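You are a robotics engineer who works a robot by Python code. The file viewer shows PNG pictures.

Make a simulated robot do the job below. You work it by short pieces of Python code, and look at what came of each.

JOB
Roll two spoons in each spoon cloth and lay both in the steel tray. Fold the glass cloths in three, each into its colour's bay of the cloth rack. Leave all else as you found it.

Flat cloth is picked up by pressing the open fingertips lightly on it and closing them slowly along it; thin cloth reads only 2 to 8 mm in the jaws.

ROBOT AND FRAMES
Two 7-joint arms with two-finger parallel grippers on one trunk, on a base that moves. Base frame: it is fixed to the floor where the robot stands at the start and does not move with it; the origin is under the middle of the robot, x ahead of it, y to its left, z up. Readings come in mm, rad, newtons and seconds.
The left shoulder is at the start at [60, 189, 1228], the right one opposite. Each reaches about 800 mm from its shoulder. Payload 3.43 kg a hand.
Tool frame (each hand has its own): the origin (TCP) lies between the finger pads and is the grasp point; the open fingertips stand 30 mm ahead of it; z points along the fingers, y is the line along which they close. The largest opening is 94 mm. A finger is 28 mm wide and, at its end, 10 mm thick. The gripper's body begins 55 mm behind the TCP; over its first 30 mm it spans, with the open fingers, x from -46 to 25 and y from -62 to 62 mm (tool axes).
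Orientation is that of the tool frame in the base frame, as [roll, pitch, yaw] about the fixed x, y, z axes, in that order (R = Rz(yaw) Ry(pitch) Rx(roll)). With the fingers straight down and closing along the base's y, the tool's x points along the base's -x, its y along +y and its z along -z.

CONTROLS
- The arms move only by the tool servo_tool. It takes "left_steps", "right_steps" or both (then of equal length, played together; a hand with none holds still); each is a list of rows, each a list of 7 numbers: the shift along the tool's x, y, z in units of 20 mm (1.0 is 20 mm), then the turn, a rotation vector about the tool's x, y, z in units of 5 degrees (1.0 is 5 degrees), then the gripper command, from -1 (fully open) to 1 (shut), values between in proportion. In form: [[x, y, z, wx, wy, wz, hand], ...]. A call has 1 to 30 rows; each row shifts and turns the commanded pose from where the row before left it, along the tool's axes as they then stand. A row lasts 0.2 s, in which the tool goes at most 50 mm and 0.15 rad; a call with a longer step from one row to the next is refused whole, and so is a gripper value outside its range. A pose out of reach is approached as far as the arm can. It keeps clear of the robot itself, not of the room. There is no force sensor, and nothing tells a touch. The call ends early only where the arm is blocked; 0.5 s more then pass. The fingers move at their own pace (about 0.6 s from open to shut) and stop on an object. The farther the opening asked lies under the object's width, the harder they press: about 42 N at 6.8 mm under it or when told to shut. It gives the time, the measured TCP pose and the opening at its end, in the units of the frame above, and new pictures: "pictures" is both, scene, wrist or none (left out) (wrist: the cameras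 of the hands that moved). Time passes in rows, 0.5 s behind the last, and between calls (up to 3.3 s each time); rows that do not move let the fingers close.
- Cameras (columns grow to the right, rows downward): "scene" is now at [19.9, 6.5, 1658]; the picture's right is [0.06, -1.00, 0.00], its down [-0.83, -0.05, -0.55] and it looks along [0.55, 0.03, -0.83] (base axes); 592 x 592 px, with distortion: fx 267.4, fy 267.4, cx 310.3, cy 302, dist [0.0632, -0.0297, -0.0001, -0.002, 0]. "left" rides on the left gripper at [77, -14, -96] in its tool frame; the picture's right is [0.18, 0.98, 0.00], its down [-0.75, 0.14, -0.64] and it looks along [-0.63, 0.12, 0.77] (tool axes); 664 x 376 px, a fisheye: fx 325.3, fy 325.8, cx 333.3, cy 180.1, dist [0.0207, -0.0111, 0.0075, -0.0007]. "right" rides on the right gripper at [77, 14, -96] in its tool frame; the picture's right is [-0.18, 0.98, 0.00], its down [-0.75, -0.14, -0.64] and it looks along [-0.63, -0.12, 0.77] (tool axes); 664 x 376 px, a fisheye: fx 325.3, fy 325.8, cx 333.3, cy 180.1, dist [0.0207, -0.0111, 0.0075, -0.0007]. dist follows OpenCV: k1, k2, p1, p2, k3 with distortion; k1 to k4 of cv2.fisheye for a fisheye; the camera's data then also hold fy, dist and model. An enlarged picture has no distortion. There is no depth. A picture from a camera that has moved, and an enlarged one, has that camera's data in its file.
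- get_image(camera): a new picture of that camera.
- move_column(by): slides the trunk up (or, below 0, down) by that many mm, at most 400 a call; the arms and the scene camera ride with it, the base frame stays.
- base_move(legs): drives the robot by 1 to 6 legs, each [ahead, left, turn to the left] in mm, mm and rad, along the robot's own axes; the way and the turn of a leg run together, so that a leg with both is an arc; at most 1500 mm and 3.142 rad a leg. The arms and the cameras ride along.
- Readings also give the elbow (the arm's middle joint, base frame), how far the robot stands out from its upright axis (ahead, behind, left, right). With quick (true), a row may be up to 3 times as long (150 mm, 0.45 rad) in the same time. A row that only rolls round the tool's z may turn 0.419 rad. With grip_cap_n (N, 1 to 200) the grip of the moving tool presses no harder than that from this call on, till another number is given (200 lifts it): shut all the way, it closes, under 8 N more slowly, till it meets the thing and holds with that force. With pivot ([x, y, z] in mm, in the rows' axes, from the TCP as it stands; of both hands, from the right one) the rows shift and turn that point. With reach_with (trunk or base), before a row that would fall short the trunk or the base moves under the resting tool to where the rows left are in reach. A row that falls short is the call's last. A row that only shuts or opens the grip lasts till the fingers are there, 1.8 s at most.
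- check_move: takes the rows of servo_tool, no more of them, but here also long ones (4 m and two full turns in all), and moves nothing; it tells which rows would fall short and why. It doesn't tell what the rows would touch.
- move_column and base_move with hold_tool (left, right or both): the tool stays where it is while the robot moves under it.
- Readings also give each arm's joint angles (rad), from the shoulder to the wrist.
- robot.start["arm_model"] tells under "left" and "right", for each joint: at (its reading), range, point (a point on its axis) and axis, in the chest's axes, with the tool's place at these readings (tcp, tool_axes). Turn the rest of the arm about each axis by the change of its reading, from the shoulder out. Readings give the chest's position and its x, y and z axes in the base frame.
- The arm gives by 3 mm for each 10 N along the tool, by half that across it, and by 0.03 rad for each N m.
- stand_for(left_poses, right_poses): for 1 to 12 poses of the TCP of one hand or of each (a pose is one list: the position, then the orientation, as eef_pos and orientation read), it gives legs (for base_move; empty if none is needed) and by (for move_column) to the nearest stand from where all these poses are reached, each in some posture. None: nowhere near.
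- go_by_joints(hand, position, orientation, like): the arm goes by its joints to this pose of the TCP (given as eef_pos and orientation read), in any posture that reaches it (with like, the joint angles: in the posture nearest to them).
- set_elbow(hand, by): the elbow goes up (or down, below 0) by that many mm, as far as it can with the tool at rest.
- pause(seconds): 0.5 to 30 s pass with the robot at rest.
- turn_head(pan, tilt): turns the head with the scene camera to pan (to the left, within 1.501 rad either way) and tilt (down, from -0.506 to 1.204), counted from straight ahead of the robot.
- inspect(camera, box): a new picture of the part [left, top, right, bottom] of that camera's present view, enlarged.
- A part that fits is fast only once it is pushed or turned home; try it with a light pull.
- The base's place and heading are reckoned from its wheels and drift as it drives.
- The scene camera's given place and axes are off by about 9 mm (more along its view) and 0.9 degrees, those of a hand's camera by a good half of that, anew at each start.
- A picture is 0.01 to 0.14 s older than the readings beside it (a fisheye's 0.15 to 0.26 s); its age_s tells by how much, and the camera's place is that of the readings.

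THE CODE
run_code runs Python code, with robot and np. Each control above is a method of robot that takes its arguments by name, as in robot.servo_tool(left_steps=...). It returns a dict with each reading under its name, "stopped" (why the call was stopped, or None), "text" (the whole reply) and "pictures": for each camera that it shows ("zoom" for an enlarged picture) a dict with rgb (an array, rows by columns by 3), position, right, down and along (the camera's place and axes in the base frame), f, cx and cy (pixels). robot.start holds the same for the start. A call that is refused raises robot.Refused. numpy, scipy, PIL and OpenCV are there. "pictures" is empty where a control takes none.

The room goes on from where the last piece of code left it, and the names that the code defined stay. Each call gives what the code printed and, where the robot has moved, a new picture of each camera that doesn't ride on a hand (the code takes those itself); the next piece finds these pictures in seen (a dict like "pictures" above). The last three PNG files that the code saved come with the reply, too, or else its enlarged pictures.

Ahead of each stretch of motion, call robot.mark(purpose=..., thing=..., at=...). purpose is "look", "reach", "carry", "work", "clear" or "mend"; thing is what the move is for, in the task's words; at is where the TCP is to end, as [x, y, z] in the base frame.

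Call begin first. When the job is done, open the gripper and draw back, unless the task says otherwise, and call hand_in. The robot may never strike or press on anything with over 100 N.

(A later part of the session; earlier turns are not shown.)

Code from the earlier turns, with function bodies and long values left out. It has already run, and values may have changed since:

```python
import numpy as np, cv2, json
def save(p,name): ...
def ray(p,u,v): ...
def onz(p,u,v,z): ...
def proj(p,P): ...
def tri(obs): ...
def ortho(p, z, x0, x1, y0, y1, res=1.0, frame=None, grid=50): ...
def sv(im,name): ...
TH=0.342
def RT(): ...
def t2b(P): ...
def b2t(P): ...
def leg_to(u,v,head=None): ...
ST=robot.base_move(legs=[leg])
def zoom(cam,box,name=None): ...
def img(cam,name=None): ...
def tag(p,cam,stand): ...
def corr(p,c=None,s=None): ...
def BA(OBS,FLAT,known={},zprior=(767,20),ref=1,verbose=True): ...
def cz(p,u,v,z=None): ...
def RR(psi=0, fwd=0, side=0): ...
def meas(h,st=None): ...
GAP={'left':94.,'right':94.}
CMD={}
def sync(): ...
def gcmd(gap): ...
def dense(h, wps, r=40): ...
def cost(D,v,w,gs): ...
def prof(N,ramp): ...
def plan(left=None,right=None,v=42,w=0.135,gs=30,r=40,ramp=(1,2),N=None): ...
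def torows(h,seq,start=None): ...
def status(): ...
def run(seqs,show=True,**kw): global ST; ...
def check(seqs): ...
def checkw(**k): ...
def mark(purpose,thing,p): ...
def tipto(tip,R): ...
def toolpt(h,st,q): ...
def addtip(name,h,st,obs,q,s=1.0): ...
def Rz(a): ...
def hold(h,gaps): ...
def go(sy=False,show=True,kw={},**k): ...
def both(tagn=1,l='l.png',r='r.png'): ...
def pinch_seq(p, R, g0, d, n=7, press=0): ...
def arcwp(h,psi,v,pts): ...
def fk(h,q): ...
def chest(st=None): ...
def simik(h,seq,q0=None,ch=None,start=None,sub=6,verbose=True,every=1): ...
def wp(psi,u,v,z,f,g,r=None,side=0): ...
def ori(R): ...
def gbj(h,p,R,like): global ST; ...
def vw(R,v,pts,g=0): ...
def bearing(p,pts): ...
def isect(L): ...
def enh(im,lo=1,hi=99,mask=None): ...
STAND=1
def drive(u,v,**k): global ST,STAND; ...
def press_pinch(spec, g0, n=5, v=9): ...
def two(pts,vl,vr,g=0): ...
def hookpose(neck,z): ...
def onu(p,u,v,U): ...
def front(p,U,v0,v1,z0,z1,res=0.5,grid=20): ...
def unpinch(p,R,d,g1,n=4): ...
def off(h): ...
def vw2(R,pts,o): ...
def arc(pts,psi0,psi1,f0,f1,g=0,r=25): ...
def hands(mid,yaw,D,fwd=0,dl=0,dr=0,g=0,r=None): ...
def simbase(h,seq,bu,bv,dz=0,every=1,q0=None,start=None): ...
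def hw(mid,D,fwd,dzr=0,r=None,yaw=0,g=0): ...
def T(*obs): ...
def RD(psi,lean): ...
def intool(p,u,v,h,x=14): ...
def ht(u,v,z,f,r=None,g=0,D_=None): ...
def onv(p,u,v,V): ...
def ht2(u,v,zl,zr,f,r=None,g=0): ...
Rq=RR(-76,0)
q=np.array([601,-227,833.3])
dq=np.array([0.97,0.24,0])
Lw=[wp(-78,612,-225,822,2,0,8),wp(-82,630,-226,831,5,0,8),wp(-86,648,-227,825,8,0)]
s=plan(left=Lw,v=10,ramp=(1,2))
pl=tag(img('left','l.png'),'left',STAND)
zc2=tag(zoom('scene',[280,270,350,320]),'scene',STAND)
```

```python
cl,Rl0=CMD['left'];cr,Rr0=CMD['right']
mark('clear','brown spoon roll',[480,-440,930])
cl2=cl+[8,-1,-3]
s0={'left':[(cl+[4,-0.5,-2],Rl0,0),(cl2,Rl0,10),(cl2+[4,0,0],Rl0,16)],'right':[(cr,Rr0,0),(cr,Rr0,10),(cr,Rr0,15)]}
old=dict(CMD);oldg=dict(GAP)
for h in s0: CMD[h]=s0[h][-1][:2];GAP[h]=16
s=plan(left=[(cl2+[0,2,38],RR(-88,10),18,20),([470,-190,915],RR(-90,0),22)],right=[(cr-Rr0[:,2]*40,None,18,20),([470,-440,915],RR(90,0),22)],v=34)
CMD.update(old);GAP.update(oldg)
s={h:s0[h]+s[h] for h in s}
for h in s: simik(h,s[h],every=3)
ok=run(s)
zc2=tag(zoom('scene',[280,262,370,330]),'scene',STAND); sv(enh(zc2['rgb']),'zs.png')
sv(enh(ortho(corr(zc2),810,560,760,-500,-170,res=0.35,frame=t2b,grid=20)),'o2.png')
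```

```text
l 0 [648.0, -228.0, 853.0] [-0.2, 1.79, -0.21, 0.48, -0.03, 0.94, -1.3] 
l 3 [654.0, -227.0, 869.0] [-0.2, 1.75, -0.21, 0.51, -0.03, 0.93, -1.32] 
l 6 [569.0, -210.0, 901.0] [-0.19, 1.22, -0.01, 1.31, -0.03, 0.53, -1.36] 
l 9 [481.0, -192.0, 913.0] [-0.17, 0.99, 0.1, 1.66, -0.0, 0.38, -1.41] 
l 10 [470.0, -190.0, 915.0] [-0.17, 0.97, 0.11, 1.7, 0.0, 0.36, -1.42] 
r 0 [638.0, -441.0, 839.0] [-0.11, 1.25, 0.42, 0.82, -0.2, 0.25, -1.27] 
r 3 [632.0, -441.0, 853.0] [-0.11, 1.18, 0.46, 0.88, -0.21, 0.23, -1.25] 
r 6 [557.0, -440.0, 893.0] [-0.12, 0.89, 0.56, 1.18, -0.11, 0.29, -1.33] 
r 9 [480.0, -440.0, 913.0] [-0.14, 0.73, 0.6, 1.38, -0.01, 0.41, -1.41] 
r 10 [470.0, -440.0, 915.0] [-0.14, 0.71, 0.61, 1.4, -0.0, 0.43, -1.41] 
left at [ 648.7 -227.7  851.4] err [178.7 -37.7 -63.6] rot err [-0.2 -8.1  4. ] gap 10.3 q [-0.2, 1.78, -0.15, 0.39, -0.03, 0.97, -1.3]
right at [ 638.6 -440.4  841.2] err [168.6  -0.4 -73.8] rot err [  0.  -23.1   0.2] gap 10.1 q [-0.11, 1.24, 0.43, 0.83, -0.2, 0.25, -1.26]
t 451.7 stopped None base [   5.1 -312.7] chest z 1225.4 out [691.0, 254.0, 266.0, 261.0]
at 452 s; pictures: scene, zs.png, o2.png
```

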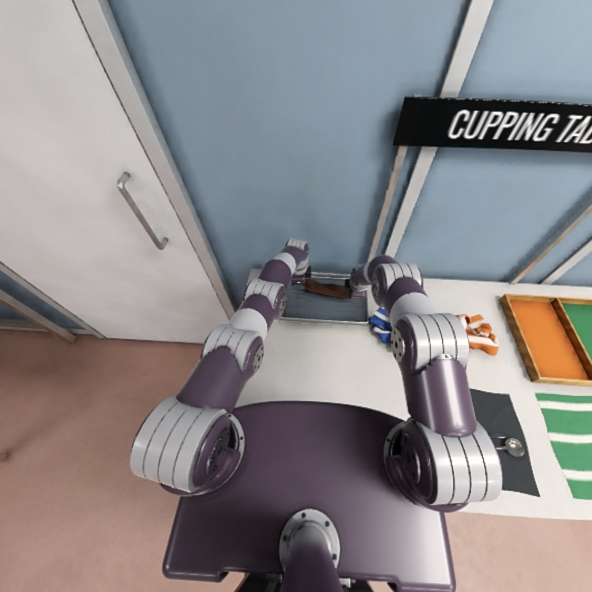

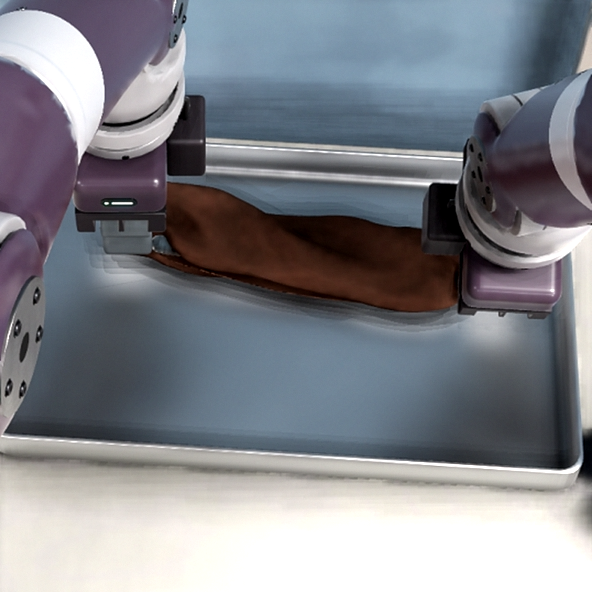

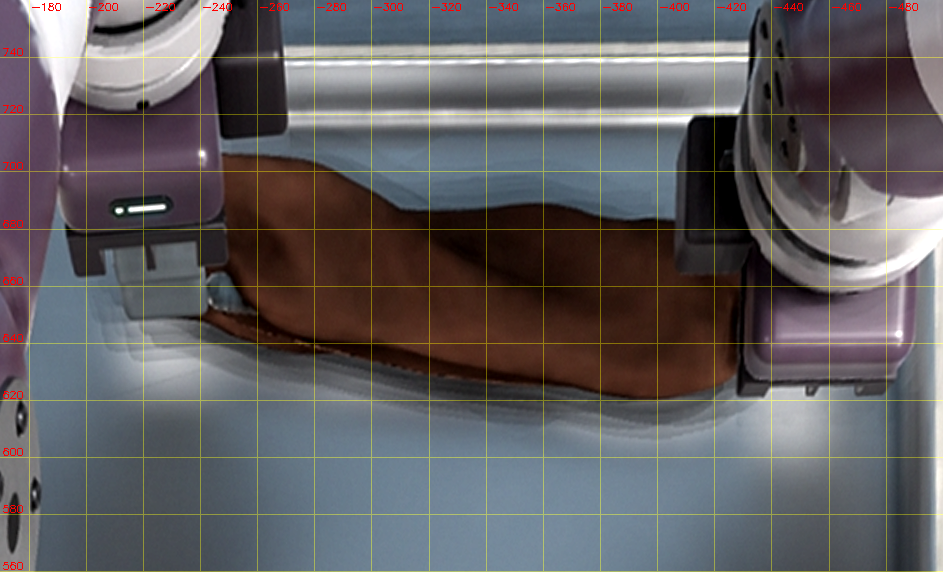

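```python
print(ST['text'][-400:])
def run(seqs,show=True,**kw):
    global ST
    n=len(next(iter(seqs.values())))
    for i in range(0,n,30):
        args={h+'_steps':torows(h,s[i:i+30]) for h,s in seqs.items()}
        ST=robot.servo_tool(**args,**kw)
        short=any(np.linalg.norm(meas(h)[0]-np.array(s[i:i+30][-1][0]))>9 for h,s in seqs.items()) or 'fell short' in ST['text']
        if ST['stopped'] or short:
            print('STOPPED/SHORT:',ST['stopped'],ST['text'][-350:])
            for h,s in seqs.items():
                g=ST[h+'_finger_gap']; GAP[h]=0 if (s[i:i+30][-1][2]==0 and g<9) else g
            sync(); status(); return False
        for h,s in seqs.items():
            e=s[i:i+30][-1]; CMD[h]=(np.array(e[0],float),e[1]); GAP[h]=e[2]
    if show: status()
    return True
def chain(pre,**k):
    # pre: {hand:[rows]} played first, then a planned path from their end
    old=dict(CMD);oldg=dict(GAP)
    for h in pre: CMD[h]=(np.array(pre[h][-1][0],float),pre[h][-1][1]);GAP[h]=pre[h][-1][2]
    s=plan(**k); CMD.update(old);GAP.update(oldg)
    n=max(len(x) for x in pre.values())
    return {h:(pre[h]+[pre[h][-1]]*(n-len(pre[h])) if h in pre else [(CMD[h][0],CMD[h][1],GAP[h])]*n)+s[h] for h in s}
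sync();GAP['left']=10;GAP['right']=10
cl,Rl0=CMD['left'];cr,Rr0=CMD['right']
s=chain({'left':[(cl+[0,0,2],RR(-86,9.5),16)],'right':[(cr,Rr0,15)]},left=[(cl+[-4,2,38],RR(-88,12),18,20),([470,-190,915],RR(-90,0),22)],right=[(cr-Rr0[:,2]*40,None,18,20),([470,-440,915],RR(90,0),22)],v=34)
for h in s: simik(h,s[h],every=3)
ok=run(s)
zc2=tag(zoom('scene',[280,262,370,330]),'scene',STAND); sv(enh(zc2['rgb']),'zs.png')
sv(enh(ortho(corr(zc2),810,560,760,-500,-170,res=0.35,frame=t2b,grid=20)),'o2.png')
```

```text
ow a turn about the tool's z of: [1.571, -4.189]
right joints allow a turn about the tool's z of: [4.363, -1.745]
trunk travel left (down, up): [-797.0, 193.0]
robot x, y, heading: [370.3, 20.9, 0.356]
stands out: [691.0, 254.0, 266.0, 261.0]
chest position: [369.9, 20.1, 1225.4]
chest axes: [[0.9369, 0.3495, -0.003], [-0.3495, 0.9369, 0.0002], [0.0028, 0.0009, 1.0]]
head pan, tilt: [0.063, 0.981]
l 0 [649.0, -228.0, 853.0] [-0.2, 1.73, -0.18, 0.57, -0.04, 0.85, -1.29] 
l 3 [596.0, -216.0, 897.0] [-0.19, 1.28, -0.01, 1.18, -0.05, 0.54, -1.33] 
l 6 [501.0, -196.0, 910.0] [-0.18, 1.02, 0.11, 1.58, -0.01, 0.4, -1.39] 
l 8 [470.0, -190.0, 915.0] [-0.17, 0.95, 0.14, 1.68, 0.0, 0.37, -1.42] 
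r 0 [639.0, -440.0, 841.0] [-0.11, 1.25, 0.42, 0.82, -0.2, 0.25, -1.27] 
r 3 [587.0, -440.0, 887.0] [-0.12, 0.96, 0.54, 1.09, -0.16, 0.25, -1.29] 
r 6 [499.0, -440.0, 908.0] [-0.13, 0.76, 0.59, 1.33, -0.03, 0.38, -1.39] 
r 8 [470.0, -440.0, 915.0] [-0.14, 0.71, 0.61, 1.4, -0.0, 0.43, -1.41] 
left at [ 471.  -189.6  915.2] err [1.  0.4 0.2] rot err [-0.1 -0.   0.1] gap 22.5 q [-0.17, 0.8, 0.43, 1.51, 0.0, 0.41, -1.42]
right at [ 469.2 -438.9  914.1] err [-0.8  1.1 -0.9] rot err [-0.2  0.1 -0.2] gap 21.8 q [-0.14, 0.71, 0.6, 1.41, -0.01, 0.42, -1.4]
t 454.9 stopped None base [   5.1 -312.7] chest z 1225.3 out [519.0, 254.0, 264.0, 263.0]
at 455 s; pictures: scene, zs.png, o2.png
```

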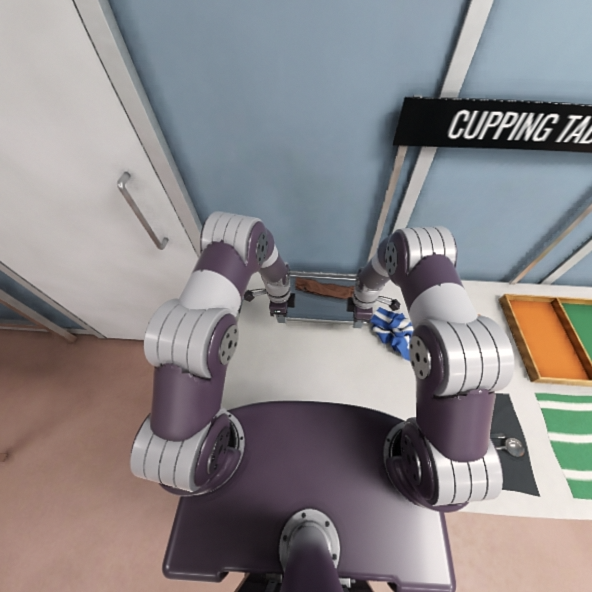

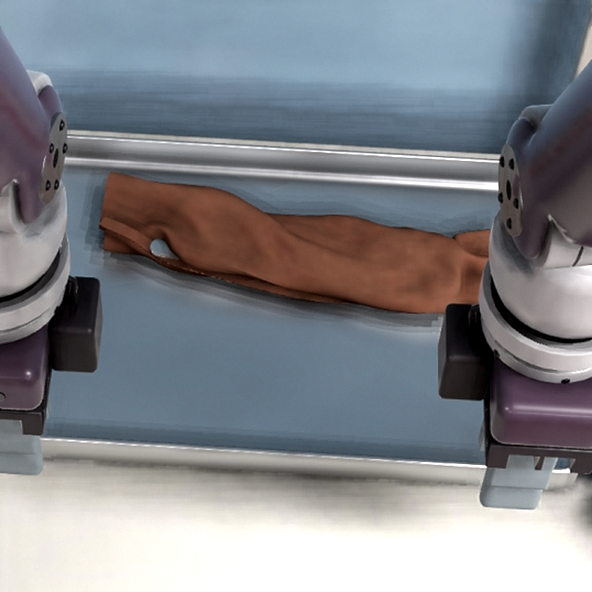

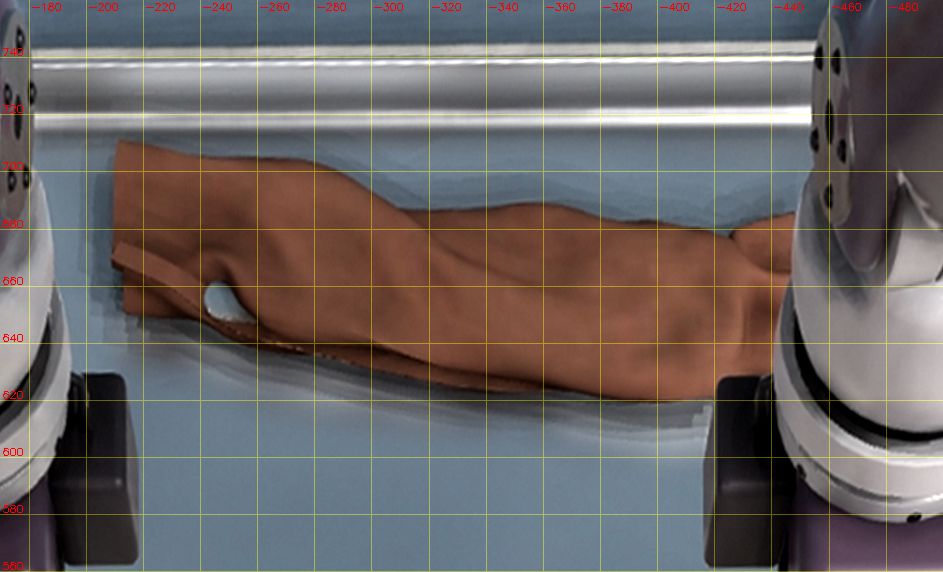

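```python
def drive(u,v,head=TH,**k):
    global ST,STAND
    leg=leg_to(u,v,head=head); print(np.round(leg,3))
    ST=robot.base_move(legs=[leg],**k); STAND+=1
    if ST['stopped']: print(ST['text'])
    ST=robot.pause(seconds=0.5); sync(); status(); print('heading',ST['robot x, y, heading'][2])
mark('reach','spoon',[260,-926,915])
drive(-205,-797)
zc=tag(zoom('scene',[245,315,385,410],'zs.png'),'scene',STAND)
sv(enh(ortho(corr(zc),803,20,330,-960,-630,res=0.4,frame=t2b,grid=20)),'o2.png')
pl,pr=both(STAND,'l.png',None)
```

```text
[-213.5 -482.8   -0. ]
left at [ 259.3 -688.9  916.2] err [0. 0. 0.] rot err [0. 0. 0.] gap 22.5 q [-0.17, 0.8, 0.43, 1.51, 0.0, 0.41, -1.42]
right at [ 253.7 -939.3  915.1] err [0. 0. 0.] rot err [0. 0. 0.] gap 21.8 q [-0.14, 0.71, 0.6, 1.41, -0.01, 0.42, -1.4]
t 458.8 stopped None base [-215.3 -804.8] chest z 1224.8 out [519.0, 246.0, 264.0, 263.0]
heading 0.342
at 459 s; pictures: scene, zs.png, o2.png, l.png
```

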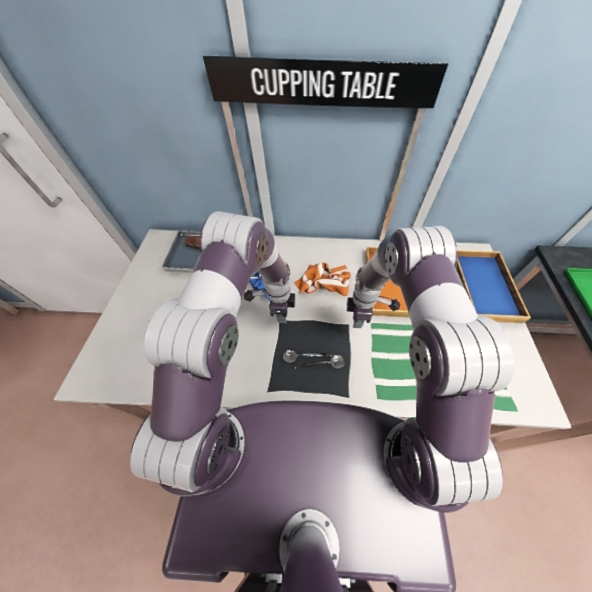

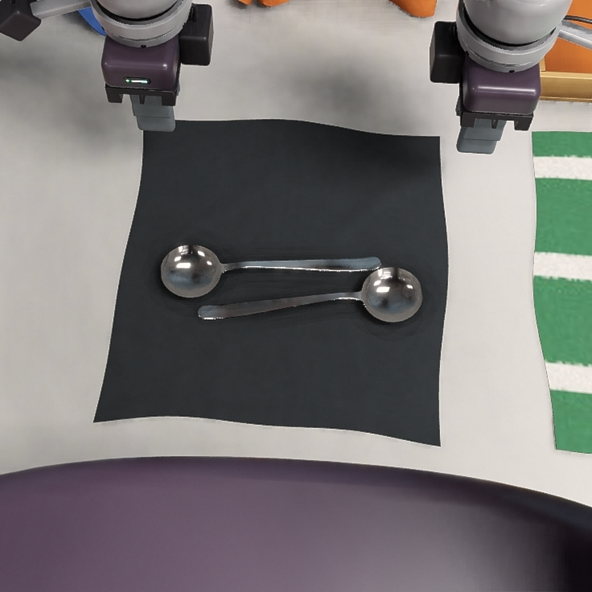

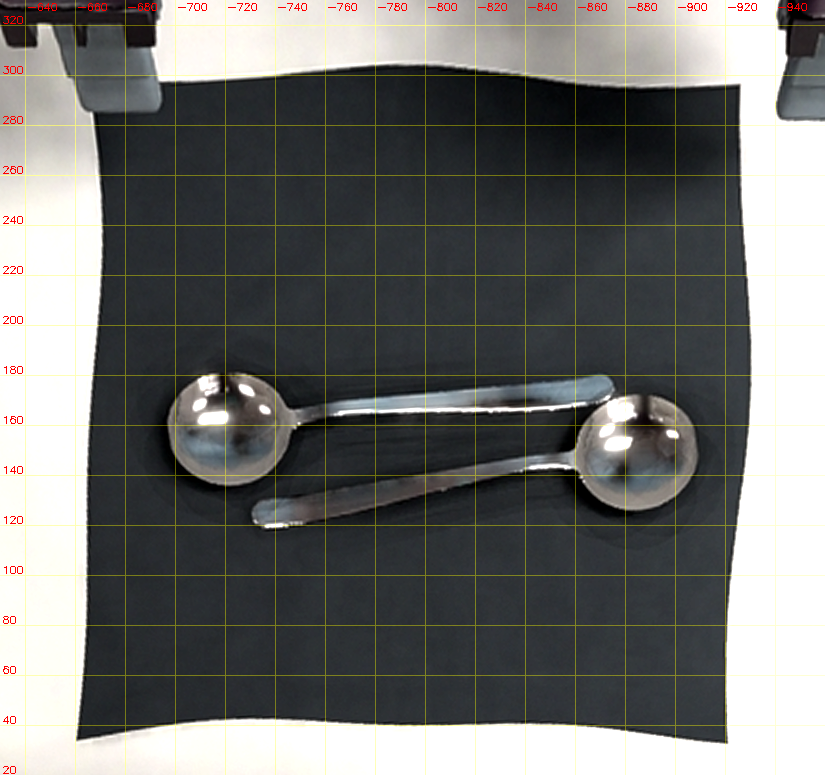

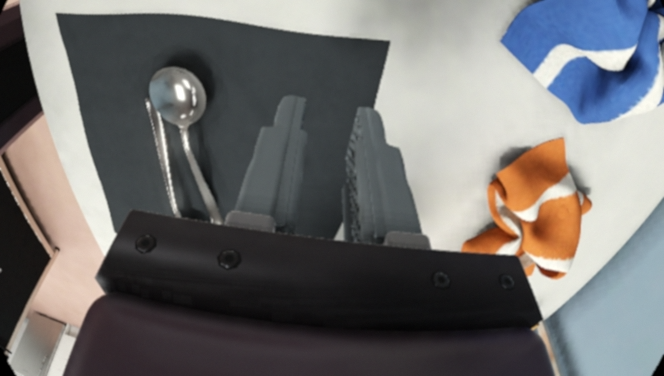

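```python
RA=RR(99); gA=np.array([140.3,-818,832.5])
mark('reach','spoon',gA)
s=plan(right=[(gA+[10,-10,52],RA,20,30),(gA+[0,0,20],RA,20)],left=[([130,-620,890],RR(-90),22)],v=32)
for h in s: simik(h,s[h],every=2)
ok=run(s)
pr=tag(img('right','r.png'),'right',STAND)
sv(enh(ortho(corr(pr),809,100,200,-900,-760,res=0.2,frame=t2b,grid=10)),'o.png')
```

```text
l 0 [249.0, -684.0, 914.0] [-0.16, 0.78, 0.45, 1.54, 0.01, 0.37, -1.43] 
l 2 [210.0, -662.0, 906.0] [-0.12, 0.71, 0.53, 1.67, 0.01, 0.23, -1.47] 
l 4 [170.0, -641.0, 898.0] [-0.07, 0.65, 0.6, 1.79, 0.02, 0.1, -1.52] 
l 6 [137.0, -624.0, 891.0] [-0.01, 0.57, 0.74, 1.82, 0.09, 0.01, -1.65] 
l 7 [130.0, -620.0, 890.0] [-0.0, 0.52, 0.81, 1.79, 0.11, 0.01, -1.68] 
r 0 [244.0, -929.0, 912.0] [-0.17, 0.69, 0.62, 1.43, -0.01, 0.39, -1.39] 
r 2 [206.0, -888.0, 901.0] [-0.3, 0.65, 0.68, 1.51, -0.01, 0.3, -1.32] 
r 4 [168.0, -847.0, 890.0] [-0.44, 0.64, 0.73, 1.55, -0.01, 0.22, -1.25] 
r 6 [143.0, -821.0, 861.0] [-0.54, 0.71, 0.76, 1.52, -0.01, 0.16, -1.18] 
r 7 [140.0, -818.0, 852.0] [-0.55, 0.73, 0.76, 1.5, -0.01, 0.14, -1.16] 
left at [ 128.8 -618.8  890.9] err [-1.2  1.2  0.9] rot err [-0.1 -0.1 -0.2] gap 22.5 q [-0.0, 0.52, 0.81, 1.8, 0.08, 0.0, -1.65]
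right at [ 140.2 -817.1  853.8] err [-0.1  0.9  1.3] rot err [-0.2 -0.1 -0.2] gap 20.6 q [-0.55, 0.73, 0.76, 1.5, -0.02, 0.15, -1.15]
t 461.1 stopped None base [-215.3 -804.8] chest z 1224.1 out [404.0, 246.0, 292.0, 278.0]
at 461 s; pictures: scene, r.png, o.png
```

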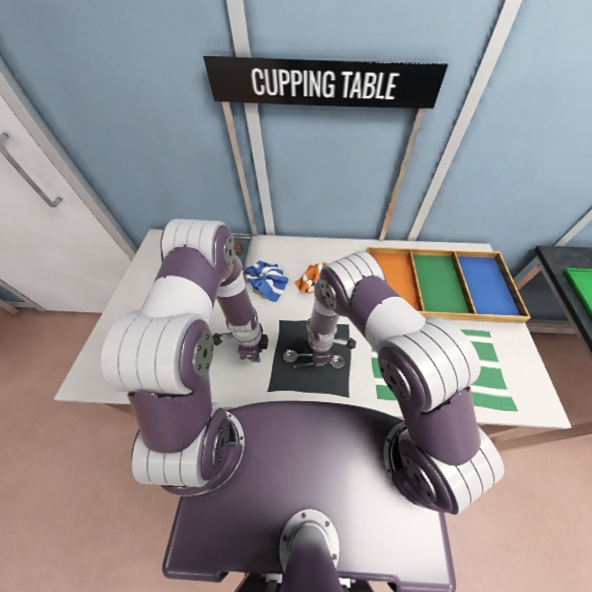

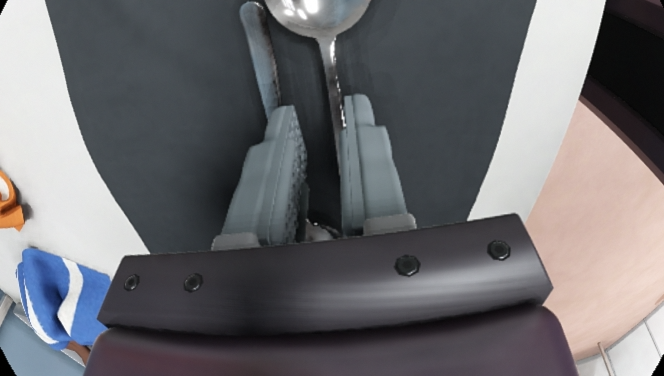

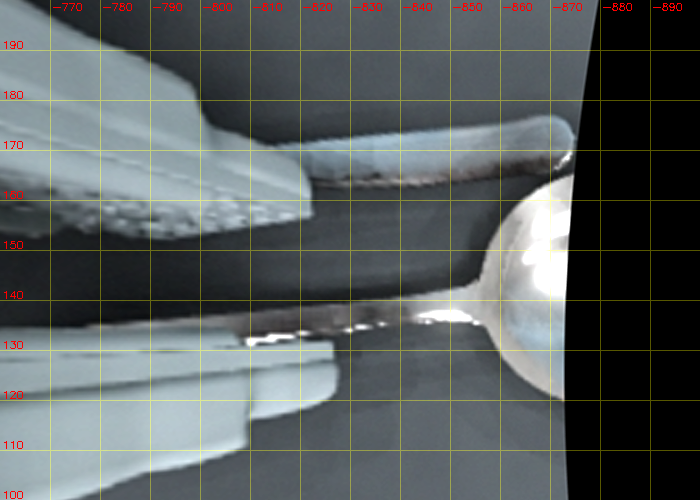

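```python
RA=RR(97); gA=np.array([135.8,-818.5,832.0]); RA2=RR(95.5); gA2=gA+[-0.5,26,1]
s=plan(right=[(gA+[0,0,10],RA,19,5),(gA,RA,19)],v=9,ramp=(0,2)); s['right']+=[(gA,RA,10),(gA,RA,0),(gA,RA,0)]
ok=run(s)
if ok and 3<ST['right_finger_gap']<12:
    mark('carry','spoon',gA2)
    s=plan(right=[(gA+[0,2,8],RA,0,6),(gA2+[0,-2,7],RA2,0,6),(gA2,RA2,0)],v=8,ramp=(1,1))
    ok=run(s)
zc=tag(zoom('scene',[265,330,365,395],'zs.png'),'scene',STAND)
pr=tag(img('right','r.png'),'right',STAND)
```

```text
left at [ 128.6 -618.9  891.2] err [-1.4  1.1  1.2] rot err [-0.1  0.  -0.2] gap 22.5 q [-0.0, 0.52, 0.82, 1.8, 0.08, 0.01, -1.65]
right at [ 136.5 -816.8  832.4] err [0.7 1.7 0.4] rot err [ 0.2 -0.1  0. ] gap 6.1 q [-0.55, 0.79, 0.77, 1.47, 0.01, 0.1, -1.15]
t 463.1 stopped None base [-215.3 -804.8] chest z 1224.0 out [398.0, 246.0, 292.0, 278.0]
left at [ 128.6 -618.8  891.2] err [-1.4  1.2  1.2] rot err [-0.1  0.  -0.2] gap 22.5 q [-0.0, 0.52, 0.82, 1.8, 0.08, 0.01, -1.65]
right at [ 135.1 -791.9  832.4] err [-0.2  0.6 -0.6] rot err [-0.   0.1  0.2] gap 6.1 q [-0.62, 0.82, 0.74, 1.43, 0.01, 0.15, -1.06]
t 464.7 stopped None base [-215.3 -804.8] chest z 1224.1 out [398.0, 246.0, 292.0, 279.0]
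at 465 s; pictures: scene, zs.png, r.png
```

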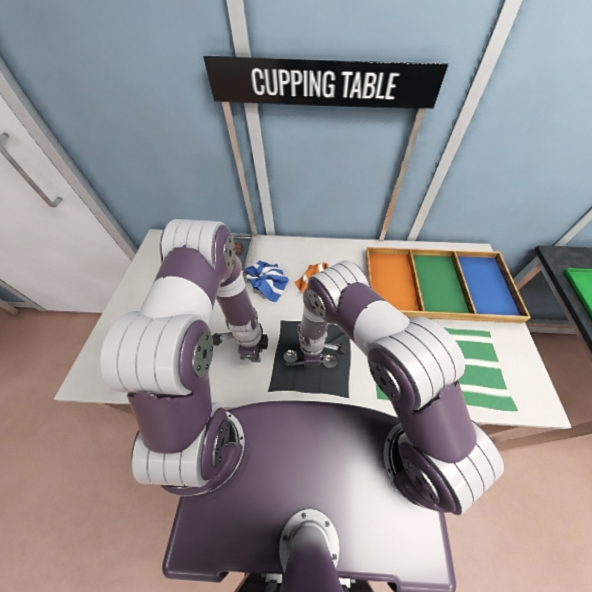

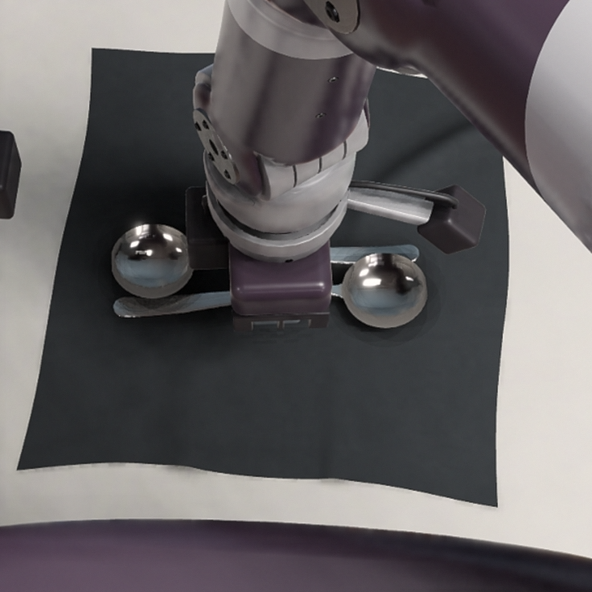

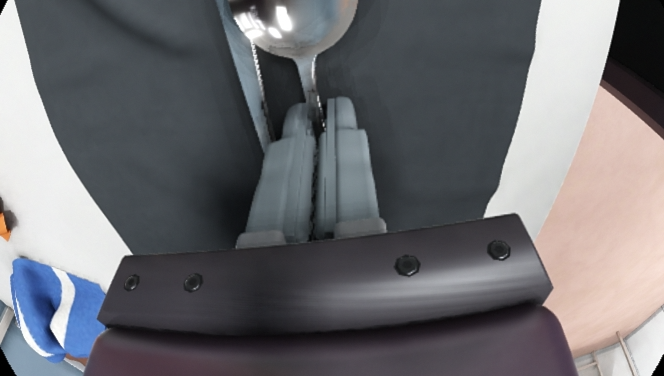

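```python
c,R=CMD['right']
RLt,RRt=RR(-84),RR(85)
qL=np.array([50,-688,829.0]);qR=np.array([48,-897,829.0])
mark('reach','dark spoon cloth',qR+[0,0,20])
s=chain({'right':[(c+[0,0,0.5],R,11),(c+[0,0,2],R,15)]},right=[(c+[0,-2,45],None,17,25),(qR+[15,15,45],RRt,20,25),(qR+[0,0,22],RRt,20)],left=[(qL+[20,25,50],RLt,20,25),(qL+[0,0,22],RLt,20)],v=26)
for h in s: simik(h,s[h],every=2)
ok=run(s)
print(b2t(ST['left_elbow']),b2t(ST['right_elbow']))
pl,pr=both(STAND)
a=ortho(corr(pl),801.5,10,210,-780,-640,res=0.3,frame=t2b,grid=10)
b=ortho(corr(pr),801.5,10,210,-950,-810,res=0.3,frame=t2b,grid=10)
sv(np.hstack([a,b]),'o.png')
```

```text
l 0 [130.0, -620.0, 890.0] [-0.01, 0.55, 0.77, 1.82, 0.07, 0.0, -1.64] 
l 2 [124.0, -624.0, 889.0] [-0.02, 0.51, 0.84, 1.79, 0.09, 0.0, -1.63] 
l 4 [99.0, -642.0, 884.0] [-0.1, 0.35, 1.09, 1.7, 0.16, 0.0, -1.58] 
l 6 [75.0, -660.0, 878.0] [-0.18, 0.22, 1.3, 1.62, 0.23, 0.0, -1.52] 
l 8 [57.0, -679.0, 861.0] [-0.28, 0.16, 1.47, 1.51, 0.28, 0.0, -1.47] 
l 10 [50.0, -688.0, 851.0] [-0.33, 0.16, 1.54, 1.44, 0.31, 0.0, -1.44] 
r 0 [135.0, -792.0, 834.0] [-0.62, 0.82, 0.74, 1.43, -0.0, 0.16, -1.05] 
r 2 [135.0, -793.0, 847.0] [-0.62, 0.77, 0.74, 1.46, -0.0, 0.17, -1.05] 
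r 4 [119.0, -814.0, 877.0] [-0.59, 0.63, 0.78, 1.6, -0.0, 0.13, -1.03] 
r 6 [90.0, -850.0, 875.0] [-0.55, 0.54, 0.88, 1.71, -0.04, 0.01, -0.96] 
r 8 [60.0, -884.0, 867.0] [-0.49, 0.28, 1.29, 1.56, -0.11, 0.0, -0.89] 
r 10 [48.0, -897.0, 851.0] [-0.46, 0.21, 1.48, 1.45, -0.13, 0.0, -0.89] 
left at [  48.6 -687.3  851.9] err [-1.4  0.7  0.9] rot err [-0.  -0.2  0.3] gap 20.4 q [-0.34, 0.14, 1.54, 1.46, 0.25, 0.0, -1.37]
right at [  47.3 -896.6  850.3] err [-0.7  0.4 -0.7] rot err [0.1 0.3 0.1] gap 20.2 q [-0.46, 0.67, 0.8, 1.93, -0.01, -0.26, -1.01]
t 468.0 stopped None base [-215.3 -804.8] chest z 1221.5 out [365.0, 246.0, 273.0, 276.0]
[  17.7 -673.6 1325.8] [  82.7 -880.7 1327. ]
at 468 s; pictures: scene, l.png, r.png, o.png
```

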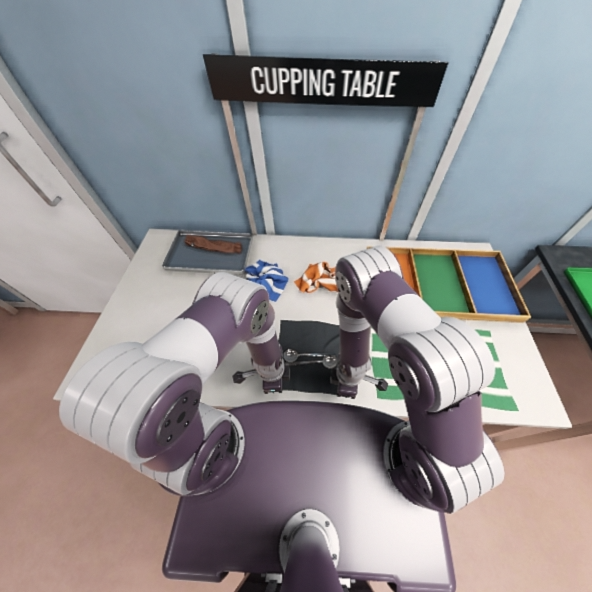

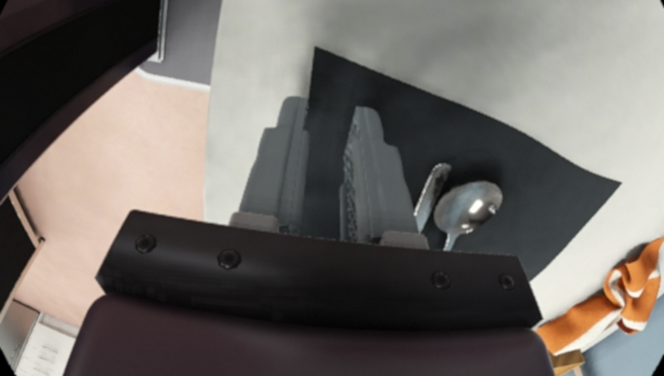

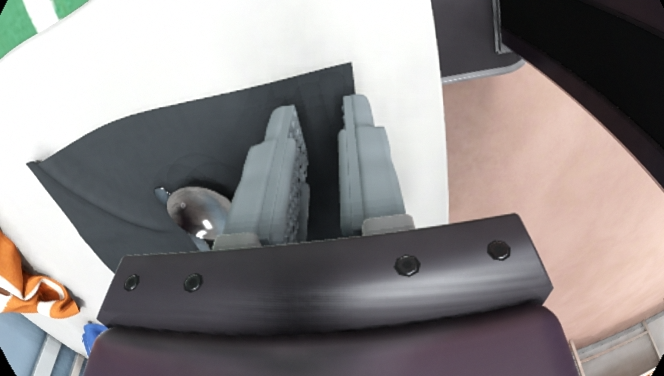

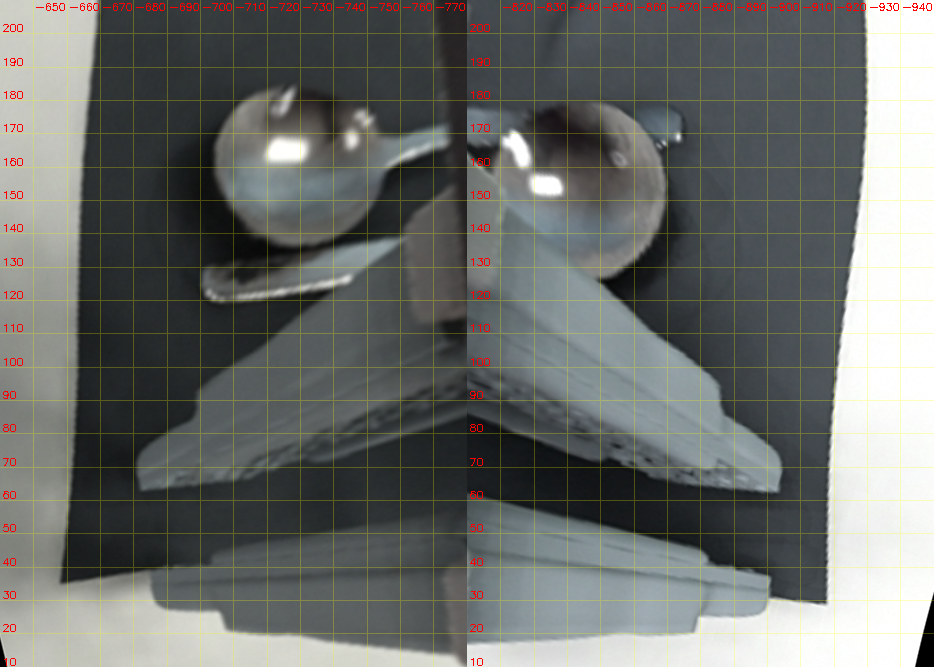

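```python
RLt,RRt=RR(-83),RR(84)
qL=np.array([52.5,-687,828.8]);qR=np.array([45.3,-896,829.0])
mark('reach','dark spoon cloth',qR)
ok=press_pinch({'left':(qL,RLt,[1,0.12,0]),'right':(qR,RRt,[1,-0.1,0])},20,n=5,v=8)
pl,pr=both(STAND)
```

```text
left at [  59.9 -686.4  831.4] err [-0.6 -0.4  2.6] rot err [-0.  -0.1  0.2] gap 1.5 q [-0.31, 0.24, 1.55, 1.34, 0.24, 0.0, -1.37]
right at [  51.6 -895.8  830.6] err [-1.7  1.   1.6] rot err [-0.3  0.3 -0. ] gap 0.6 q [-0.45, 0.74, 0.81, 1.86, 0.0, -0.27, -1.02]
t 471.3 stopped None base [-215.3 -804.8] chest z 1221.3 out [370.0, 246.0, 272.0, 276.0]
at 472 s; pictures: scene, l.png, r.png
```

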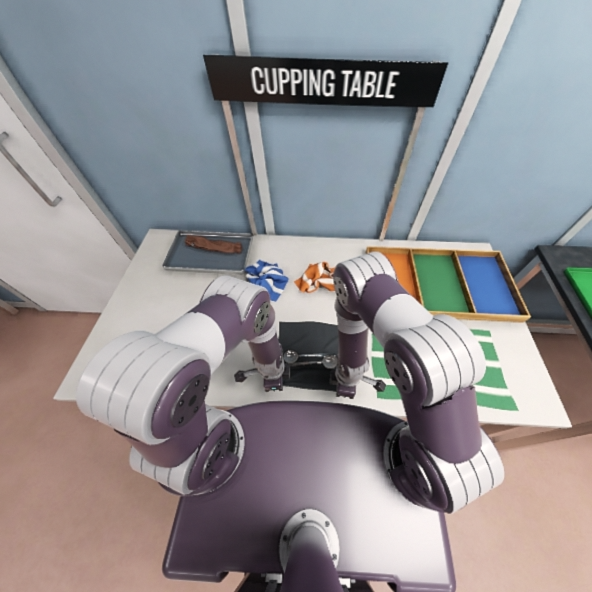

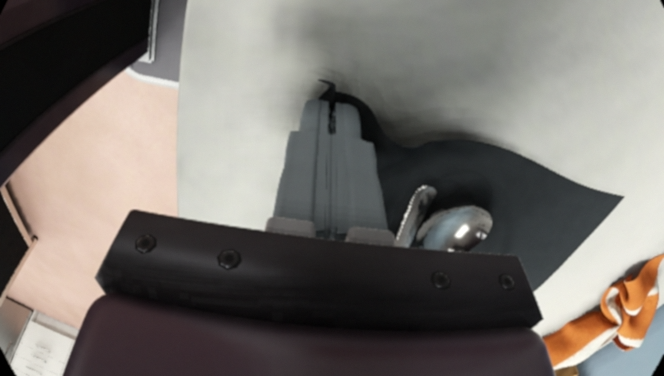

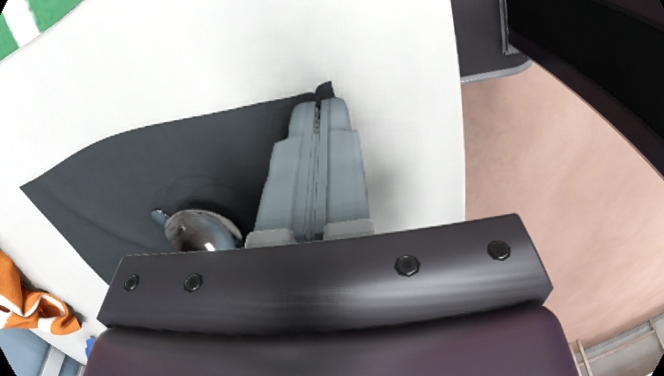

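```python
zc=tag(zoom('scene',[260,325,370,405]),'scene',STAND); sv(enh(zc['rgb']),'zs.png')
zl=tag(zoom('left',[290,60,500,250]),'left',STAND); sv(np.clip((zl['rgb'].astype(float)/255)**0.5*255,0,255).astype(np.uint8),'zl.png')
zr=tag(zoom('right',[260,60,380,180]),'right',STAND); sv(np.clip((zr['rgb'].astype(float)/255)**0.6*255,0,255).astype(np.uint8),'zr.png')
```

```text
at 476 s; pictures: zs.png, zl.png, zr.png
```

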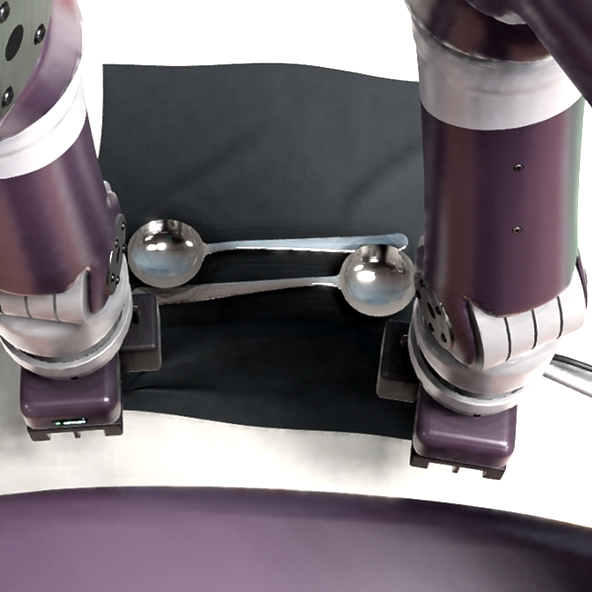

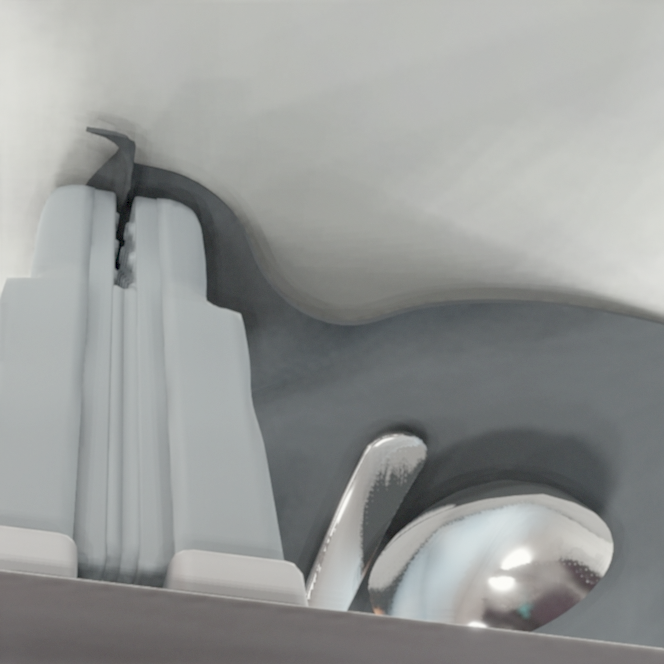

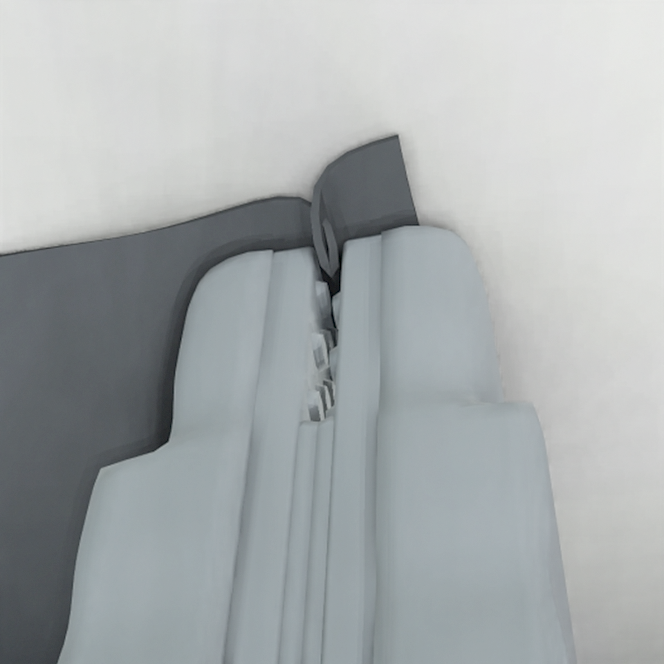

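```python
Lp=[(72,-686,828),(105,-686,852),(140,-686,850),(166,-686,834),(180,-686,818)]
Rp=[(66,-896,830),(100,-896,855),(137,-897,852),(163,-897,835),(177,-897,818)]
s=plan(left=arc(Lp,-83,-90,0,0),right=arc(Rp,84,90,0,0),v=17,r=20,ramp=(1,2))
for h in s: simik(h,s[h],every=3)
mark('work','dark spoon cloth',[177,-897,848])
ok=run(s)
pl,pr=both(STAND)
zc=tag(zoom('scene',[260,315,370,405]),'scene',STAND); sv(enh(zc['rgb']),'zs.png')
```

```text
l 0 [63.0, -686.0, 836.0] [-0.3, 0.26, 1.5, 1.37, 0.22, 0.01, -1.38] 
l 3 [90.0, -686.0, 871.0] [-0.27, 0.35, 1.16, 1.63, 0.17, 0.01, -1.39] 
l 6 [132.0, -686.0, 880.0] [-0.23, 0.61, 0.74, 1.78, 0.06, 0.02, -1.34] 
l 9 [170.0, -686.0, 859.0] [-0.21, 0.74, 0.67, 1.63, 0.01, 0.1, -1.36] 
l 11 [180.0, -686.0, 848.0] [-0.2, 0.8, 0.66, 1.58, 0.01, 0.11, -1.38] 
r 0 [56.0, -897.0, 836.0] [-0.44, 0.73, 0.8, 1.86, 0.0, -0.25, -1.03] 
r 3 [83.0, -896.0, 873.0] [-0.4, 0.63, 0.72, 1.91, 0.0, -0.12, -1.1] 
r 6 [127.0, -897.0, 882.0] [-0.34, 0.7, 0.56, 1.88, 0.05, -0.0, -1.23] 
r 9 [167.0, -897.0, 860.0] [-0.3, 1.15, -0.1, 2.09, 0.1, 0.0, -1.35] 
r 11 [177.0, -897.0, 848.0] [-0.29, 1.23, -0.16, 2.06, -0.02, 0.02, -1.26] 
left at [ 179.8 -686.   848. ] err [-0.2 -0.  -0. ] rot err [ 0.  -0.1  0.1] gap 1.5 q [-0.21, 0.7, 0.89, 1.4, -0.01, 0.16, -1.35]
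right at [ 177.9 -894.9  848.6] err [0.9 2.1 0.6] rot err [-0.1  0.3 -0.1] gap 0.6 q [-0.3, 0.86, 0.59, 1.6, 0.0, 0.1, -1.28]
t 478.4 stopped None base [-215.3 -804.8] chest z 1230.5 out [439.0, 246.0, 267.0, 270.0]
at 479 s; pictures: scene, l.png, r.png, zs.png
```

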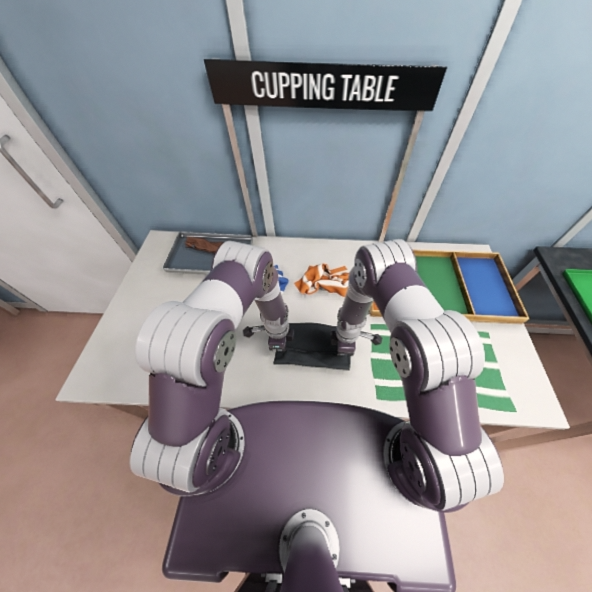

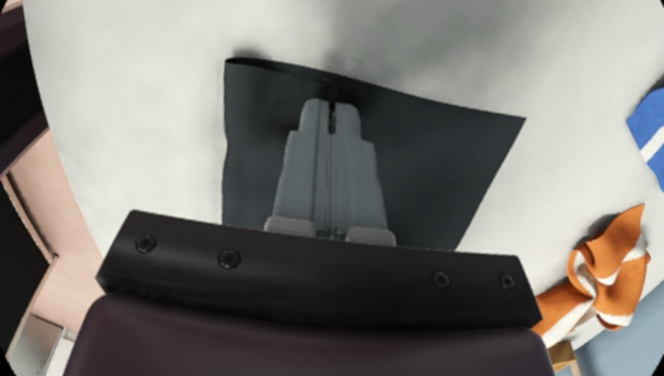

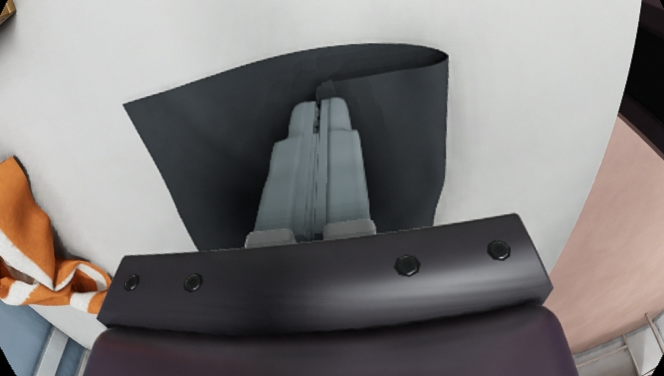

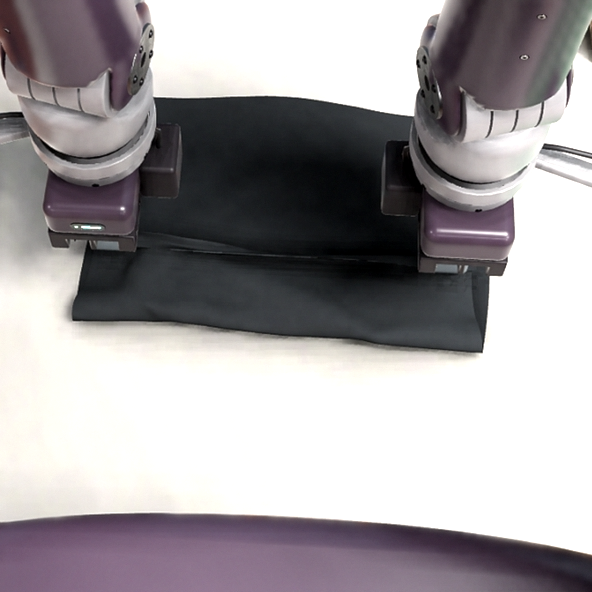

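```python
sv(enh(ortho(corr(zc),806,90,330,-950,-640,res=0.4,frame=t2b,grid=20)),'o2.png')
print('farL',cz(pl,526,119,801),'farR',cz(pr,123,103,801),'foldL',cz(pl,225,60,805),'foldR',cz(pr,448,56,805))
cl,Rl0=CMD['left'];cr,Rr0=CMD['right']
pre={'left':[(cl+[2,0,-4],Rl0,0),(cl+[5,0,-6],Rl0,11),(cl+[8,0,-4],Rl0,17)],'right':[(cr+[3,0,-4],Rr0,0),(cr+[7,0,-6],Rr0,11),(cr+[10,0,-4],Rr0,17)]}
RLf,RRf=RR(-90),RR(91)
fL=np.array([282,-692,829.0]);fR=np.array([280,-900,829.0])
mark('reach','dark spoon cloth',fR+[0,0,20])
s=chain(pre,left=[(cl+[12,0,26],None,20,18),(fL+[-15,0,42],RLf,20,18),(fL+[0,0,20],RLf,20)],right=[(cr+[14,0,26],None,20,18),(fR+[-15,0,42],RRf,20,18),(fR+[0,0,20],RRf,20)],v=26)
ok=run(s)
pl,pr=both(STAND,None,None)
a=ortho(corr(pl),801.5,100,320,-780,-640,res=0.3,frame=t2b,grid=10)
b=ortho(corr(pr),801.5,100,320,-950,-810,res=0.3,frame=t2b,grid=10)
sv(np.clip((np.hstack([a,b]).astype(float)/255)**0.7*255,0,255).astype(np.uint8),'o.png')
zc=tag(zoom('scene',[260,305,370,395]),'scene',STAND); sv(enh(zc['rgb']),'zs.png')
```

```text
farL [ 288.8 -663.8  801. ] farR [ 287.8 -926.6  801. ] foldL [ 128.5 -663.5  805. ] foldR [ 114.2 -916.7  805. ]
left at [ 280.8 -690.5  849.1] err [-1.2  1.5  0.1] rot err [ 0.  -0.   0.1] gap 20.6 q [-0.17, 0.95, 0.65, 1.08, -0.0, 0.46, -1.4]
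right at [ 280.6 -900.   847.3] err [ 0.6 -0.  -1.7] rot err [-0.   0.2 -0.2] gap 19.9 q [-0.22, 1.08, 0.39, 1.26, 0.0, 0.41, -1.37]
t 481.5 stopped None base [-215.3 -804.8] chest z 1230.5 out [541.0, 246.0, 265.0, 267.0]
at 481 s; pictures: scene, o2.png, o.png, zs.png
```

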